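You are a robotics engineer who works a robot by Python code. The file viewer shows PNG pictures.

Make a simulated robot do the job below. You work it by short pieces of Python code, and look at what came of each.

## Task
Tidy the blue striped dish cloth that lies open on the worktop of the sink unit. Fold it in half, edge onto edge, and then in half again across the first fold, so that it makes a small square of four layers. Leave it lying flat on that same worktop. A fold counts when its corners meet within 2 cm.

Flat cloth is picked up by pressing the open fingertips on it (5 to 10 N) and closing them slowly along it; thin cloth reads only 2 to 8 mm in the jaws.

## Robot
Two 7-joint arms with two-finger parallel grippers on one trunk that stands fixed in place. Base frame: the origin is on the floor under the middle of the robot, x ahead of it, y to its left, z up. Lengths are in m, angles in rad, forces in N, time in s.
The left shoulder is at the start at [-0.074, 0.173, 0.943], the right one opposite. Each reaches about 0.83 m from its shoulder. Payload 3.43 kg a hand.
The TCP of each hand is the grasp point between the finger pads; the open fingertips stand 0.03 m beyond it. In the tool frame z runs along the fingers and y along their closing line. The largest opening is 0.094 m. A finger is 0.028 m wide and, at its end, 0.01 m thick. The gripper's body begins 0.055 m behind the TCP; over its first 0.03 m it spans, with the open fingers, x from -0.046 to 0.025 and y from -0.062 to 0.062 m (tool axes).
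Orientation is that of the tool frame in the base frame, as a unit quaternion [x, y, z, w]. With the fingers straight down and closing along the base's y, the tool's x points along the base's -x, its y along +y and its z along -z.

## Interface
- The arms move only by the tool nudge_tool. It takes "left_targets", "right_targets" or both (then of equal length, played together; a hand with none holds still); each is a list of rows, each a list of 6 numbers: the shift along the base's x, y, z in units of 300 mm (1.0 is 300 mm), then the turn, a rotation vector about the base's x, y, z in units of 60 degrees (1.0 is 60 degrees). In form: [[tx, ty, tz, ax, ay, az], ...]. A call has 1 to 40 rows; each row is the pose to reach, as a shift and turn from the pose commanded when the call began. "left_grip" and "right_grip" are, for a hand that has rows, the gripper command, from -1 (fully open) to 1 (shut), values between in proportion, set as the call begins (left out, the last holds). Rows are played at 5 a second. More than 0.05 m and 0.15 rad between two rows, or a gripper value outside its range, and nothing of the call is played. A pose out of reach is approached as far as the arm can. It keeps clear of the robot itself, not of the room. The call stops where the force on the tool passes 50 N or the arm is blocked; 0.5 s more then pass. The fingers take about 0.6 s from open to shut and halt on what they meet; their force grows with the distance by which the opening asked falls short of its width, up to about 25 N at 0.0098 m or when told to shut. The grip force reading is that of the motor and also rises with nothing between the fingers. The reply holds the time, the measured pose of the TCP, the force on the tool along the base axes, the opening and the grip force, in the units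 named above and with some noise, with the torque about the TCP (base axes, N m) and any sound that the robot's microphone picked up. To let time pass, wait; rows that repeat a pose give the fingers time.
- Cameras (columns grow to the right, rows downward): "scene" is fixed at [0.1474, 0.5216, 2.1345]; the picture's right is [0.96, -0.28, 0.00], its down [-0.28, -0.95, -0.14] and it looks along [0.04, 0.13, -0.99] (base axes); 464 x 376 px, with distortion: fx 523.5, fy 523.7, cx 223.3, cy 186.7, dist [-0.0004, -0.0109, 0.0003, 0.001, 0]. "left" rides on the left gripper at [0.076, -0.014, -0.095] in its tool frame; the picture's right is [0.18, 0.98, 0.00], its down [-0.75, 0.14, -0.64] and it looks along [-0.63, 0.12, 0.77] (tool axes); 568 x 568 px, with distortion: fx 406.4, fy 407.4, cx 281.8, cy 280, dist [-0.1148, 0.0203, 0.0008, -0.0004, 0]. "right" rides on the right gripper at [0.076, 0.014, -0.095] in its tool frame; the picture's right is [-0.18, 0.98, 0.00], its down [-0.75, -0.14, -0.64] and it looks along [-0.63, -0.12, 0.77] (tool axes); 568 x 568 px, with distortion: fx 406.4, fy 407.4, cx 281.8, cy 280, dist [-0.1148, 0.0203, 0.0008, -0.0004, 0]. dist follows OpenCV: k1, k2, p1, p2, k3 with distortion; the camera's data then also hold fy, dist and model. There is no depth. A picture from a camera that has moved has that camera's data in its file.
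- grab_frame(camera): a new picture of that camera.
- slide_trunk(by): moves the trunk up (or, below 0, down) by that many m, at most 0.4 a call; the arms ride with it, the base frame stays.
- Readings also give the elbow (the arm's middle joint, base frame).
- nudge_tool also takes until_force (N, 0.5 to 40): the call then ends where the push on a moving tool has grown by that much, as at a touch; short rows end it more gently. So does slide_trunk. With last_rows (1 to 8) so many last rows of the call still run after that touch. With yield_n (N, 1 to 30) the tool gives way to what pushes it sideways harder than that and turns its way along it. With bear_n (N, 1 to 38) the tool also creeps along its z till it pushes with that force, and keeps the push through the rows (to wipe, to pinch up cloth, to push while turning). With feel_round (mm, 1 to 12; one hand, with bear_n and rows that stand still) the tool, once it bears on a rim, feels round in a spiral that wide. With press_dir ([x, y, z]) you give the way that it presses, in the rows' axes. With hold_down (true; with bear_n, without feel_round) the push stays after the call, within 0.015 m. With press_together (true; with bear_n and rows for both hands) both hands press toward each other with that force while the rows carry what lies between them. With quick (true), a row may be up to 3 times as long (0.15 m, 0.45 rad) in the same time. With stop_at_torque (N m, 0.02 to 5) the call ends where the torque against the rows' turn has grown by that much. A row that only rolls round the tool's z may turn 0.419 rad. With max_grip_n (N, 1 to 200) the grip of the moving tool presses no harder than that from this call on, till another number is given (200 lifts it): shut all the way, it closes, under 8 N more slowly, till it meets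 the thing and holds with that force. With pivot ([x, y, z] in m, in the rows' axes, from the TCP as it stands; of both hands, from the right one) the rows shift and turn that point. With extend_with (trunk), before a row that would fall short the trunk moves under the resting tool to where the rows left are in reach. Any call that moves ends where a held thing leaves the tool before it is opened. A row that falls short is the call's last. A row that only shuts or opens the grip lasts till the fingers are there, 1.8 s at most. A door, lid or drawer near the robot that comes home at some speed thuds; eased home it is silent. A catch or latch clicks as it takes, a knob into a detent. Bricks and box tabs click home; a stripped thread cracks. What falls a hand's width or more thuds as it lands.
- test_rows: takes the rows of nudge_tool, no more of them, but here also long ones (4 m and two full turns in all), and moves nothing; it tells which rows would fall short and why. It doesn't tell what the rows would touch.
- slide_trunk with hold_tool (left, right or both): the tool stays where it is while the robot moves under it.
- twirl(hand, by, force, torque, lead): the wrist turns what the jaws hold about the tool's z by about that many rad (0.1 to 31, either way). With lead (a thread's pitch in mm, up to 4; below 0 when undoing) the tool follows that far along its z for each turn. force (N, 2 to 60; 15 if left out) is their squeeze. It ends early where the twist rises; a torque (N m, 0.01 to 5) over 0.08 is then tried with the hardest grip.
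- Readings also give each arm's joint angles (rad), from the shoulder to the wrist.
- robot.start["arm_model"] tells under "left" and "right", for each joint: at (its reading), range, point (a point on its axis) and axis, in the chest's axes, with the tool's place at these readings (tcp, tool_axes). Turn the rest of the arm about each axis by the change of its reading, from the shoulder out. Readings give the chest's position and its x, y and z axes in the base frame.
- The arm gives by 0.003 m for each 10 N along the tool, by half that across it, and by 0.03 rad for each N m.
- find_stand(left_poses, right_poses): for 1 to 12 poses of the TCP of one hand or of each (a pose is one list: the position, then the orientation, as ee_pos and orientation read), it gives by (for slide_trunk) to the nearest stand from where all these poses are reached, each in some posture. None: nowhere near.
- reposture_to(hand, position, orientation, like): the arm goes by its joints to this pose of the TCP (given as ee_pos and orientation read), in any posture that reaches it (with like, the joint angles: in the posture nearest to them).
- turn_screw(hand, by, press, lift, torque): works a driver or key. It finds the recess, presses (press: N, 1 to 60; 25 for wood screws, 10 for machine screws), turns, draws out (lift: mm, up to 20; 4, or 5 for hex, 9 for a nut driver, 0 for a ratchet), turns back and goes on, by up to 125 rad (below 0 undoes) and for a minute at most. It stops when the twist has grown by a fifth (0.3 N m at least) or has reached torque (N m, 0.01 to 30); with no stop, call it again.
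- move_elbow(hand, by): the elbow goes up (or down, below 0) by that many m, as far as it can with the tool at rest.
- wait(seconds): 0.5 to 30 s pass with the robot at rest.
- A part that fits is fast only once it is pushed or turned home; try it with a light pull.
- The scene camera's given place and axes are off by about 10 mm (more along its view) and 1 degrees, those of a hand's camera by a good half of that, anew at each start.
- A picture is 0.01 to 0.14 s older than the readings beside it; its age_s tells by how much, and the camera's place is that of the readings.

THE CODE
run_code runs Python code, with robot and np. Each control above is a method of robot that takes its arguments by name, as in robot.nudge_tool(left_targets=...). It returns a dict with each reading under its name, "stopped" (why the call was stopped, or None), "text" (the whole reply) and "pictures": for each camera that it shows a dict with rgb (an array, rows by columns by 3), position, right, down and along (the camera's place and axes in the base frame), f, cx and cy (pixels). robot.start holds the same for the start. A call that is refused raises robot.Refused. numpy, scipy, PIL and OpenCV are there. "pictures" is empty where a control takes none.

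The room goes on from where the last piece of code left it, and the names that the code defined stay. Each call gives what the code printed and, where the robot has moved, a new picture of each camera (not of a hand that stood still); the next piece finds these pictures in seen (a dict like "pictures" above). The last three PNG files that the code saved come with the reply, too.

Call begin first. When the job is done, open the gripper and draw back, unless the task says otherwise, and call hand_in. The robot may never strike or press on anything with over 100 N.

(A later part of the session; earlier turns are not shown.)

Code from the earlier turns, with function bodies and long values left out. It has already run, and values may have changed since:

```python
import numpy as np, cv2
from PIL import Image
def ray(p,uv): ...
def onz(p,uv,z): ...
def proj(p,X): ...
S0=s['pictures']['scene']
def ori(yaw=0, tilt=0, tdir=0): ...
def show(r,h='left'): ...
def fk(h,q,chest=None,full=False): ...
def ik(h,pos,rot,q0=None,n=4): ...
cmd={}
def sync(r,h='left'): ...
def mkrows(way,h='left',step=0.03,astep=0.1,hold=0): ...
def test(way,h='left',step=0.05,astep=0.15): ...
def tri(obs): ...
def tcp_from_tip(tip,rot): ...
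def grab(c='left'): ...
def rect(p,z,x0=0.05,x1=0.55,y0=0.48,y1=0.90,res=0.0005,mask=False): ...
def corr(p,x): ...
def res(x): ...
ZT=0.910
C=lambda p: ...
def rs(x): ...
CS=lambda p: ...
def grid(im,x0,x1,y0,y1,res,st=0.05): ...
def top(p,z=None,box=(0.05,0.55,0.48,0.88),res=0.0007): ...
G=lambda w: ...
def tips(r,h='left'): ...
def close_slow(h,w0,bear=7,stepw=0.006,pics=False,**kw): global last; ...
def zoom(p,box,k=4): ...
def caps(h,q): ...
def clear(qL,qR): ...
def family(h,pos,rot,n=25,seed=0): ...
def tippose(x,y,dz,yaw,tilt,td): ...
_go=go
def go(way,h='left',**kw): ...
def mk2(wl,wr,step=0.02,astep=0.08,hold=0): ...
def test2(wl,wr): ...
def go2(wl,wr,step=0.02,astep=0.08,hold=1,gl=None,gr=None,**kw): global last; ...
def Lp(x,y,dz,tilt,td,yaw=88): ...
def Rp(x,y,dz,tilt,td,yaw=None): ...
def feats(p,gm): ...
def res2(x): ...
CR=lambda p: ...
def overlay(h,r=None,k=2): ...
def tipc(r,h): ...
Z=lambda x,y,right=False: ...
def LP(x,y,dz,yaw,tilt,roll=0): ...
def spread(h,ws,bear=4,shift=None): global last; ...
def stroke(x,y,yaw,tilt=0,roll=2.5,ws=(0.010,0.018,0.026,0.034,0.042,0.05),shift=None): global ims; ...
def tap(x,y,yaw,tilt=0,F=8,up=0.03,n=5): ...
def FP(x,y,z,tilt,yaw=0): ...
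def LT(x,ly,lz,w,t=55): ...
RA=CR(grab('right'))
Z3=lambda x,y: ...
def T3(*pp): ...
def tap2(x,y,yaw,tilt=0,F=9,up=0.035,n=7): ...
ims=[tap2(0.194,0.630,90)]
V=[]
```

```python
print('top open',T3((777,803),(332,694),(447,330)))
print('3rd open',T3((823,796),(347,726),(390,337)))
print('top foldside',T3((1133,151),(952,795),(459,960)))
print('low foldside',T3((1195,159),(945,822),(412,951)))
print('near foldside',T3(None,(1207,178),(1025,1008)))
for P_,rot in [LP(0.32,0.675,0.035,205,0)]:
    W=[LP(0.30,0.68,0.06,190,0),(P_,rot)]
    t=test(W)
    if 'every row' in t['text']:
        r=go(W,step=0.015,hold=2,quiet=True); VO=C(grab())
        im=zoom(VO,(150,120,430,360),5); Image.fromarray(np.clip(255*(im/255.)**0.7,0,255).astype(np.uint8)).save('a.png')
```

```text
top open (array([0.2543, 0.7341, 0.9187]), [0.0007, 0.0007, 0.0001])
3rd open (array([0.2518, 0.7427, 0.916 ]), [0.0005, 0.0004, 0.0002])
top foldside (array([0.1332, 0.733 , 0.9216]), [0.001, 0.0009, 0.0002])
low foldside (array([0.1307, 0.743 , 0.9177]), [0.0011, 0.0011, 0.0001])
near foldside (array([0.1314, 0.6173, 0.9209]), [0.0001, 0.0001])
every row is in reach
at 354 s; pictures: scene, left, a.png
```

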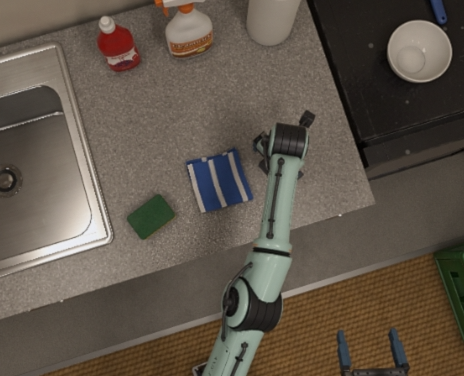

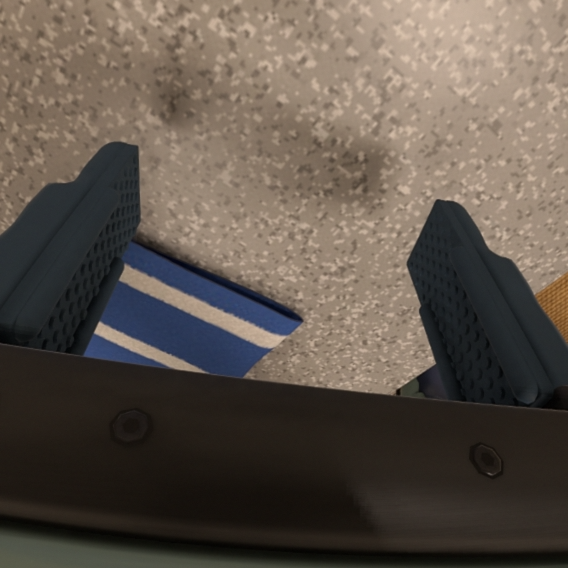

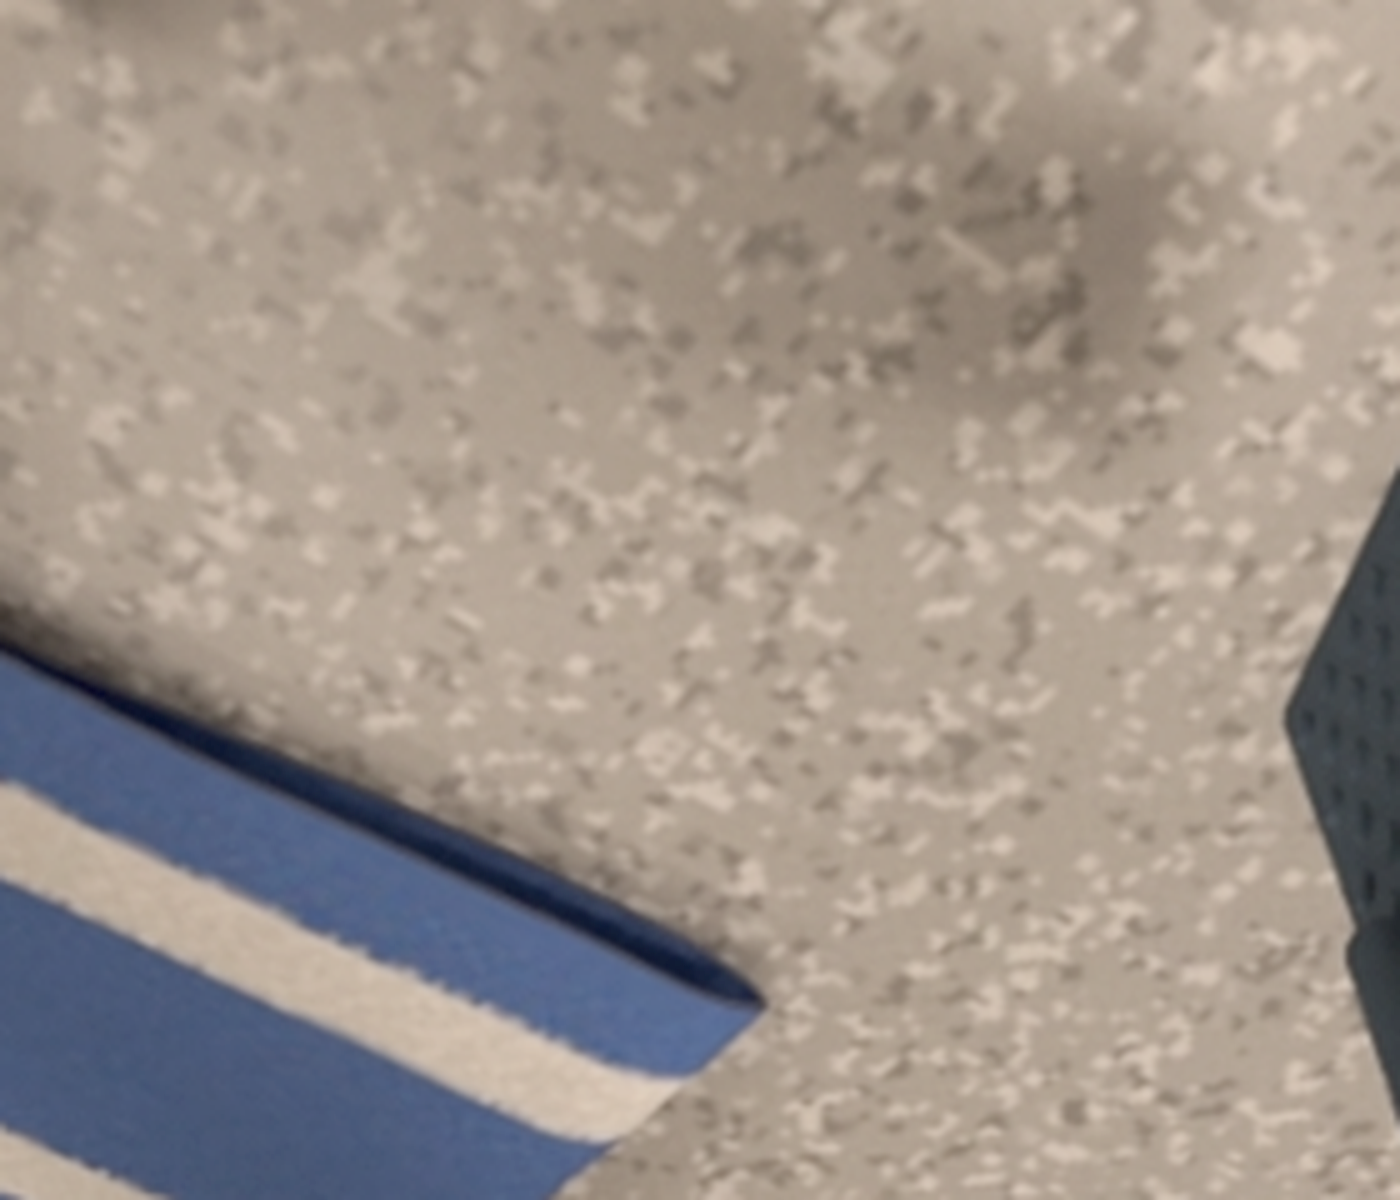

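```python
W=[tippose(0.305,0.735,0.03,190,12,75)]
t=test(W)
if 'every row' in t['text']:
    r=go(W,step=0.015,hold=2,quiet=True); VO=C(grab())
    u=proj(VO,[[0.25,0.738,0.914]])[0].astype(int);print(u)
    bx=(u[0]-70,u[1]-55,u[0]+90,u[1]+65)
    im=zoom(VO,bx,8); im=np.clip(255*(im/255.)**0.6,0,255).astype(np.uint8)
    for P_,col in(([0.2543,0.7341,0.9187],(255,0,0)),([0.2518,0.7427,0.916],(255,255,0)),([0.248,0.7406,0.912],(0,255,0))):
        q=proj(VO,[P_])[0];cv2.drawMarker(im,(int((q[0]-bx[0]+.5)*8),int((q[1]-bx[1]+.5)*8)),col,cv2.MARKER_CROSS,12,1)
    Image.fromarray(im).save('a.png')
```

```text
every row is in reach
[248 276]
at 355 s; pictures: scene, left, a.png
```

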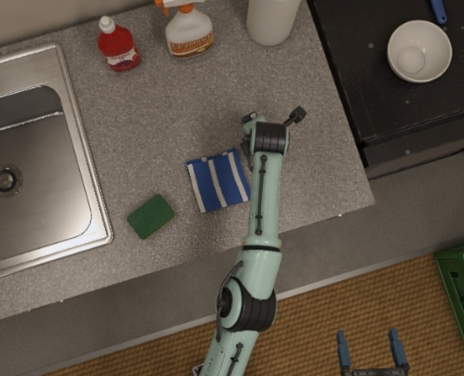

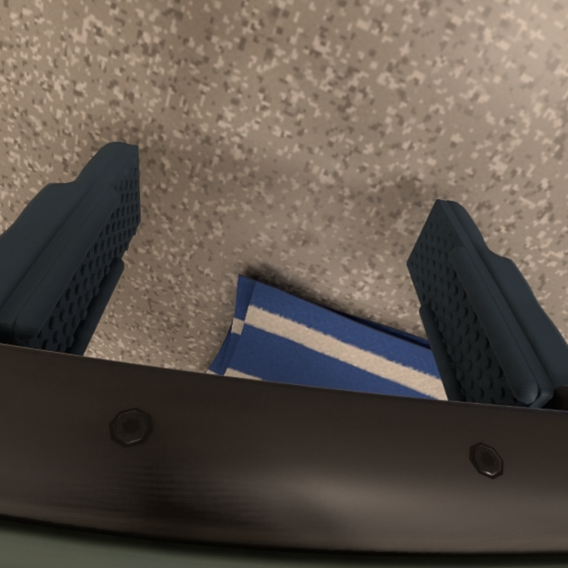

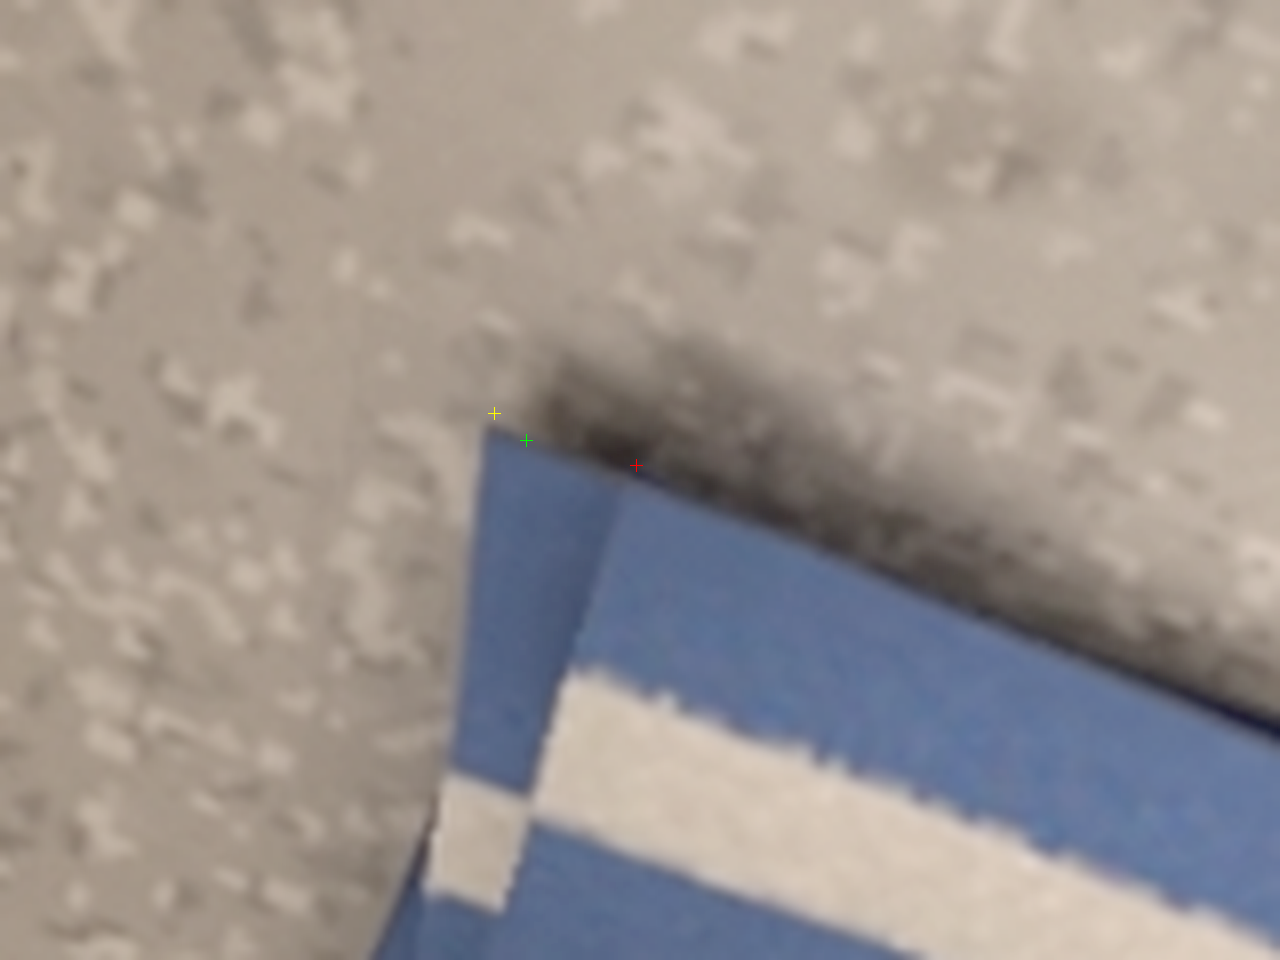

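```python
def SP(x,y,z,td,tilt):
    rot=ori(td+90,tilt,td); return tcp_from_tip([x,y,z],rot),rot
W=[SP(0.30,0.68,1.02,100,20),SP(0.305,0.665,1.02,118,75),SP(0.305,0.665,0.982,120,77)]
t=test(W)
if 'every row' in t['text']:
    r=go(W[:2],step=0.02,hold=1,grip=G(0.006))
    print(r['left_joint angles'],r['left_elbow'])
    r=go(W[2:],step=0.005,hold=2,until_force=3); VO=C(grab())
    u=proj(VO,[[0.25,0.72,0.914]])[0].astype(int);print(u,VO['position'])
    bx=(max(0,u[0]-70),max(0,u[1]-70),u[0]+70,u[1]+100)
    im=zoom(VO,bx,8); im=np.clip(255*(im/255.)**0.5,0,255).astype(np.uint8)
    for P_,col in(([0.2543,0.7341,0.9187],(255,0,0)),([0.2518,0.7427,0.916],(255,255,0)),([0.248,0.7406,0.912],(0,255,0))):
        q=proj(VO,[P_])[0];cv2.drawMarker(im,(int((q[0]-bx[0]+.5)*8),int((q[1]-bx[1]+.5)*8)),col,cv2.MARKER_CROSS,12,1)
    Image.fromarray(np.rot90(im,-1)).save('a.png')
```

```text
left hand would fall short: row 8, 9, 10 (row 8: the arm would meet the other arm; short by 0.005 m and 0.14 rad; another posture of the arm reaches the last pose; with extend_with the robot looks for a place from which the rows are in reach)
at 355 s; pictures: scene
```

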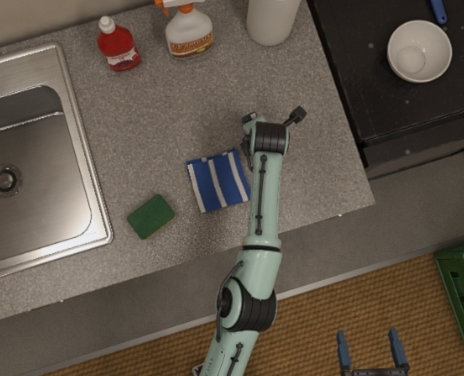

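```python
Wr=[Rp(0.45,-0.02,0.20,45,40)]
t=test(Wr,'right')
if 'every row' in t['text']: r=go(Wr,'right',step=0.025,hold=1)
def sideview():
    global VO
    r=go(W[:2],step=0.02,hold=1,grip=G(0.006))
    print(r['left_joint angles'],r['left_elbow'])
    r=go(W[2:],step=0.005,hold=2,until_force=3); VO=C(grab())
    u=proj(VO,[[0.25,0.72,0.914]])[0].astype(int);print(u,VO['position'])
    bx=(max(0,u[0]-70),max(0,u[1]-70),u[0]+70,u[1]+100)
    im=zoom(VO,bx,8); im=np.clip(255*(im/255.)**0.5,0,255).astype(np.uint8)
    for P_,col in(([0.2543,0.7341,0.9187],(255,0,0)),([0.2518,0.7427,0.916],(255,255,0)),([0.248,0.7406,0.912],(0,255,0))):
        q=proj(VO,[P_])[0];cv2.drawMarker(im,(int((q[0]-bx[0]+.5)*8),int((q[1]-bx[1]+.5)*8)),col,cv2.MARKER_CROSS,12,1)
    Image.fromarray(np.rot90(im,-1)).save('a.png')
t=test(W)
if 'every row' in t['text']: sideview()
```

```text
every row is in reach
t 358.1 stop None pos [0.434, -0.0319, 1.1396] q [0.867, 0.319, 0.359, -0.132] F [-0.5, -0.4, -0.1] M [0.01, 0.05, 0.03] open 0.0938 gf 0.1
every row is in reach
t 361.8 stop None pos [0.3197, 0.6399, 1.0279] q [0.769, 0.191, -0.146, -0.592] F [-0.3, 0.1, -0.2] M [0.04, -0.02, 0.01] open 0.0051 gf 0.1
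[-0.117, 1.459, -1.894, 1.382, 0.272, 0.777, 2.901] [0.303, 0.1847, 1.084]
t 363.9 stop None pos [0.3196, 0.6386, 0.9868] q [0.758, 0.203, -0.16, -0.599] F [-0.5, 0.5, 0.6] M [-0.01, 0.0, -0.01] open 0.0051 gf 0.1
[363 174] [0.4211 0.6017 1.0197]
at 364 s; pictures: scene, right, left, a.png
```

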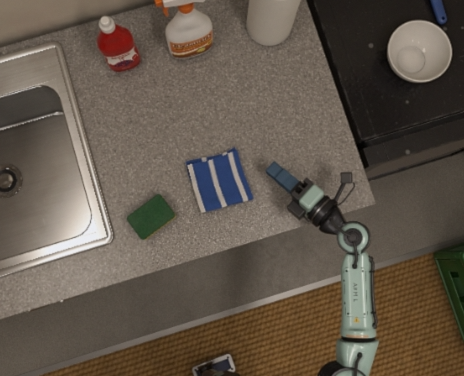

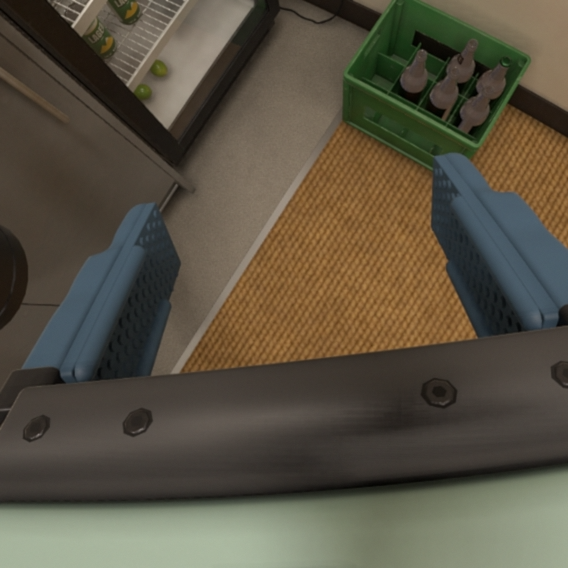

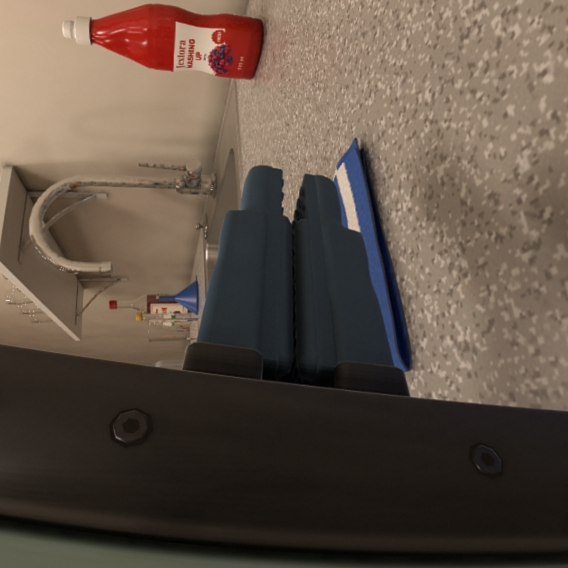

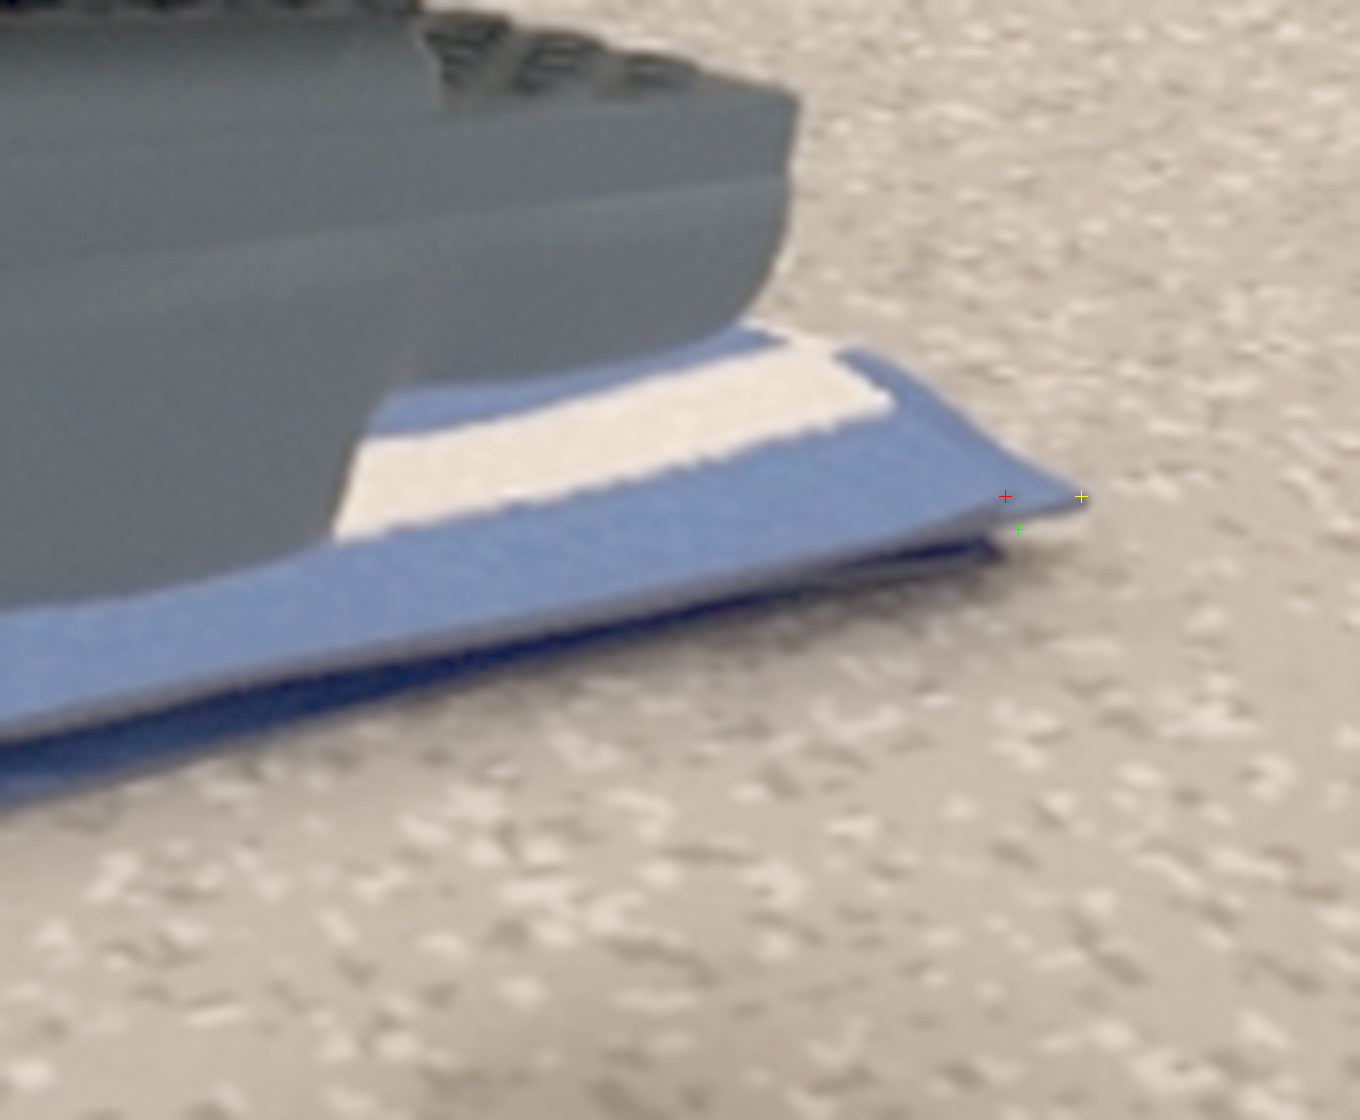

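```python
fr=[grab()['rgb'].astype(np.float32) for i in range(12)]
av=np.mean(fr,0)
c_=av[125:215,335:395]
c_=cv2.resize(c_,None,fx=16,fy=16,interpolation=cv2.INTER_CUBIC)
c_=np.clip(c_/110.,0,1)**0.6*255
Image.fromarray(np.rot90(c_.astype(np.uint8),-1)).save('a.png')
```

```text
at 364 s; pictures: a.png
```

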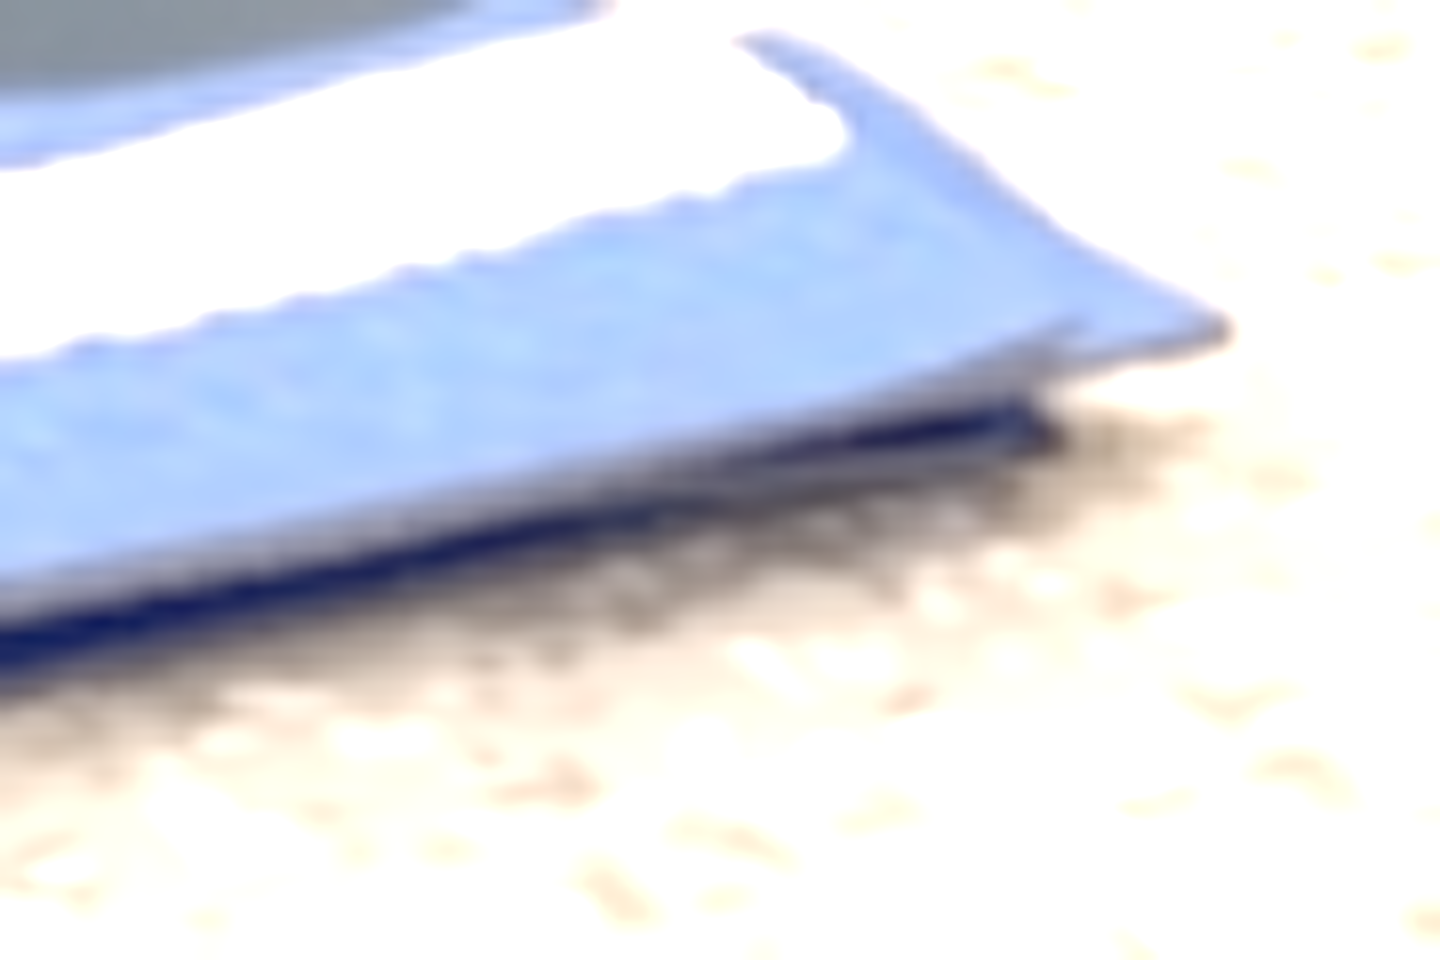

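```python
W=[SP(0.305,0.665,1.06,118,70),SP(0.28,0.58,1.12,95,25),SP(0.25,0.40,1.17,70,5)]
t=test(W)
if 'every row' in t['text']:
    r=go(W[:1],step=0.015,hold=1)
    r=go(W[1:],step=0.025,hold=2,grip=-1)
r=robot.wait(seconds=3);show(r);show(r,'right')
S1=grab('scene')
d=np.abs(cv2.GaussianBlur(S1['rgb'],(5,5),0).astype(int)-cv2.GaussianBlur(S0['rgb'],(5,5),0).astype(int)).astype(np.uint8)
Image.fromarray(np.hstack([S0['rgb'],S1['rgb'],np.clip(d.astype(int)*3,0,255).astype(np.uint8)])).save('a.png')
Image.fromarray(top(CS(S1),ZT+0.008,box=(-0.1,0.4,0.48,0.85),res=0.0005)).save('t.png')
```

```text
every row is in reach
t 365.8 stop None pos [0.3191, 0.6406, 1.0725] q [0.792, 0.198, -0.141, -0.56] F [-0.1, 0.5, 0.1] M [0.04, -0.01, 0.01] open 0.0051 gf 0.0
t 370.1 stop None pos [0.2501, 0.3983, 1.199] q [0.984, -0.175, 0.007, -0.04] F [-0.7, -0.4, 0.6] M [-0.01, -0.02, 0.0] open 0.0932 gf 0.1
t 373.1 stop None pos [0.25, 0.3984, 1.199] q [0.984, -0.175, 0.007, -0.04] F [0.2, -0.1, -0.2] M [-0.01, -0.02, -0.02] open 0.0932 gf 0.0
t 373.1 stop None pos [0.4338, -0.0318, 1.1395] q [0.868, 0.319, 0.358, -0.131] F [0.4, -1.1, 0.8] M [0.0, -0.02, -0.01] open 0.0938 gf 0.0
at 373 s; pictures: scene, left, a.png, t.png
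```

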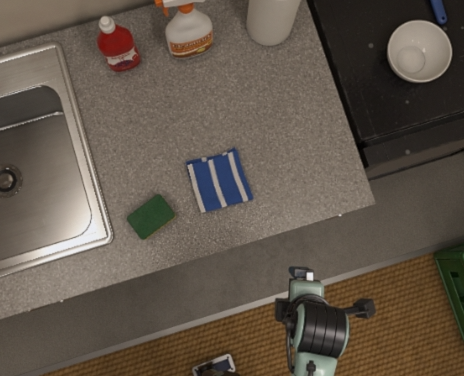

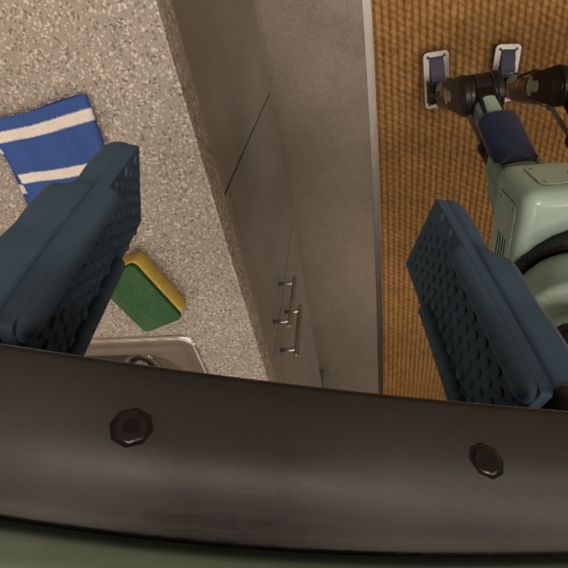

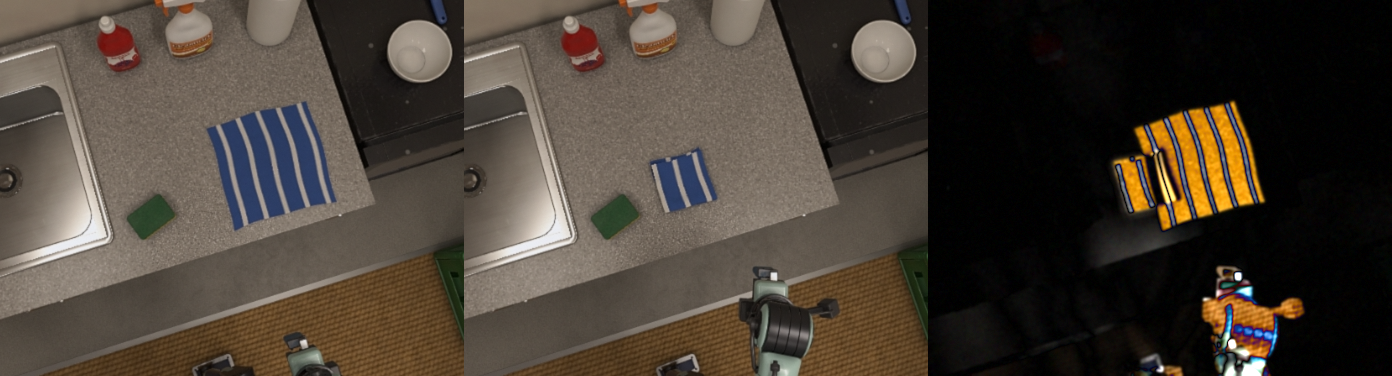

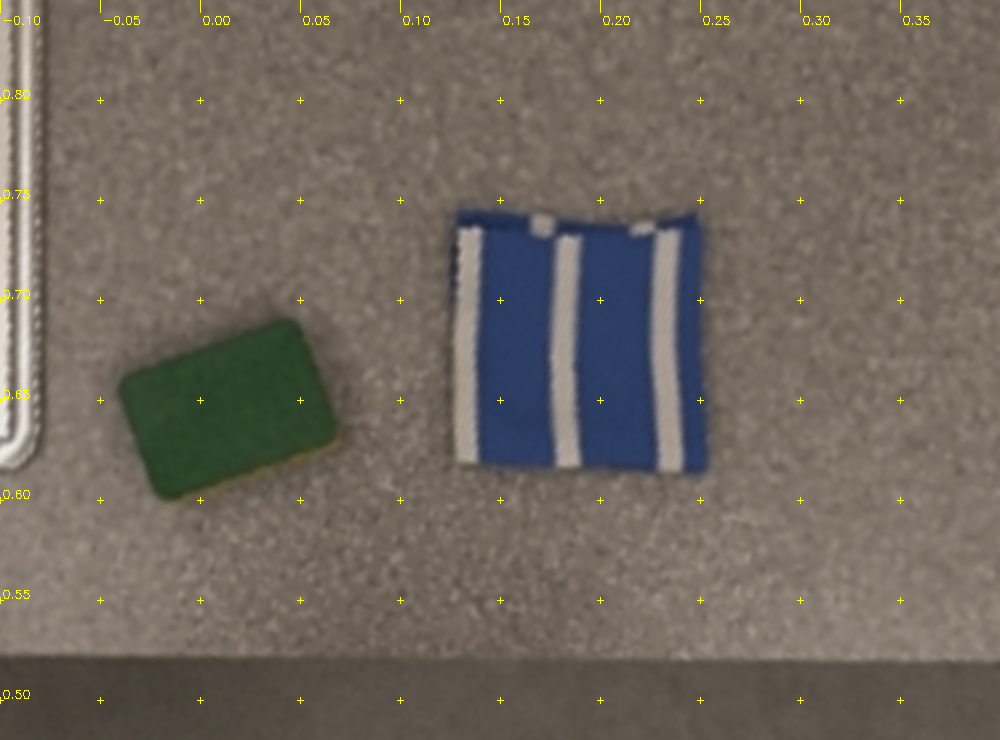

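Request:
hand_in()

```text
Handed in.
```

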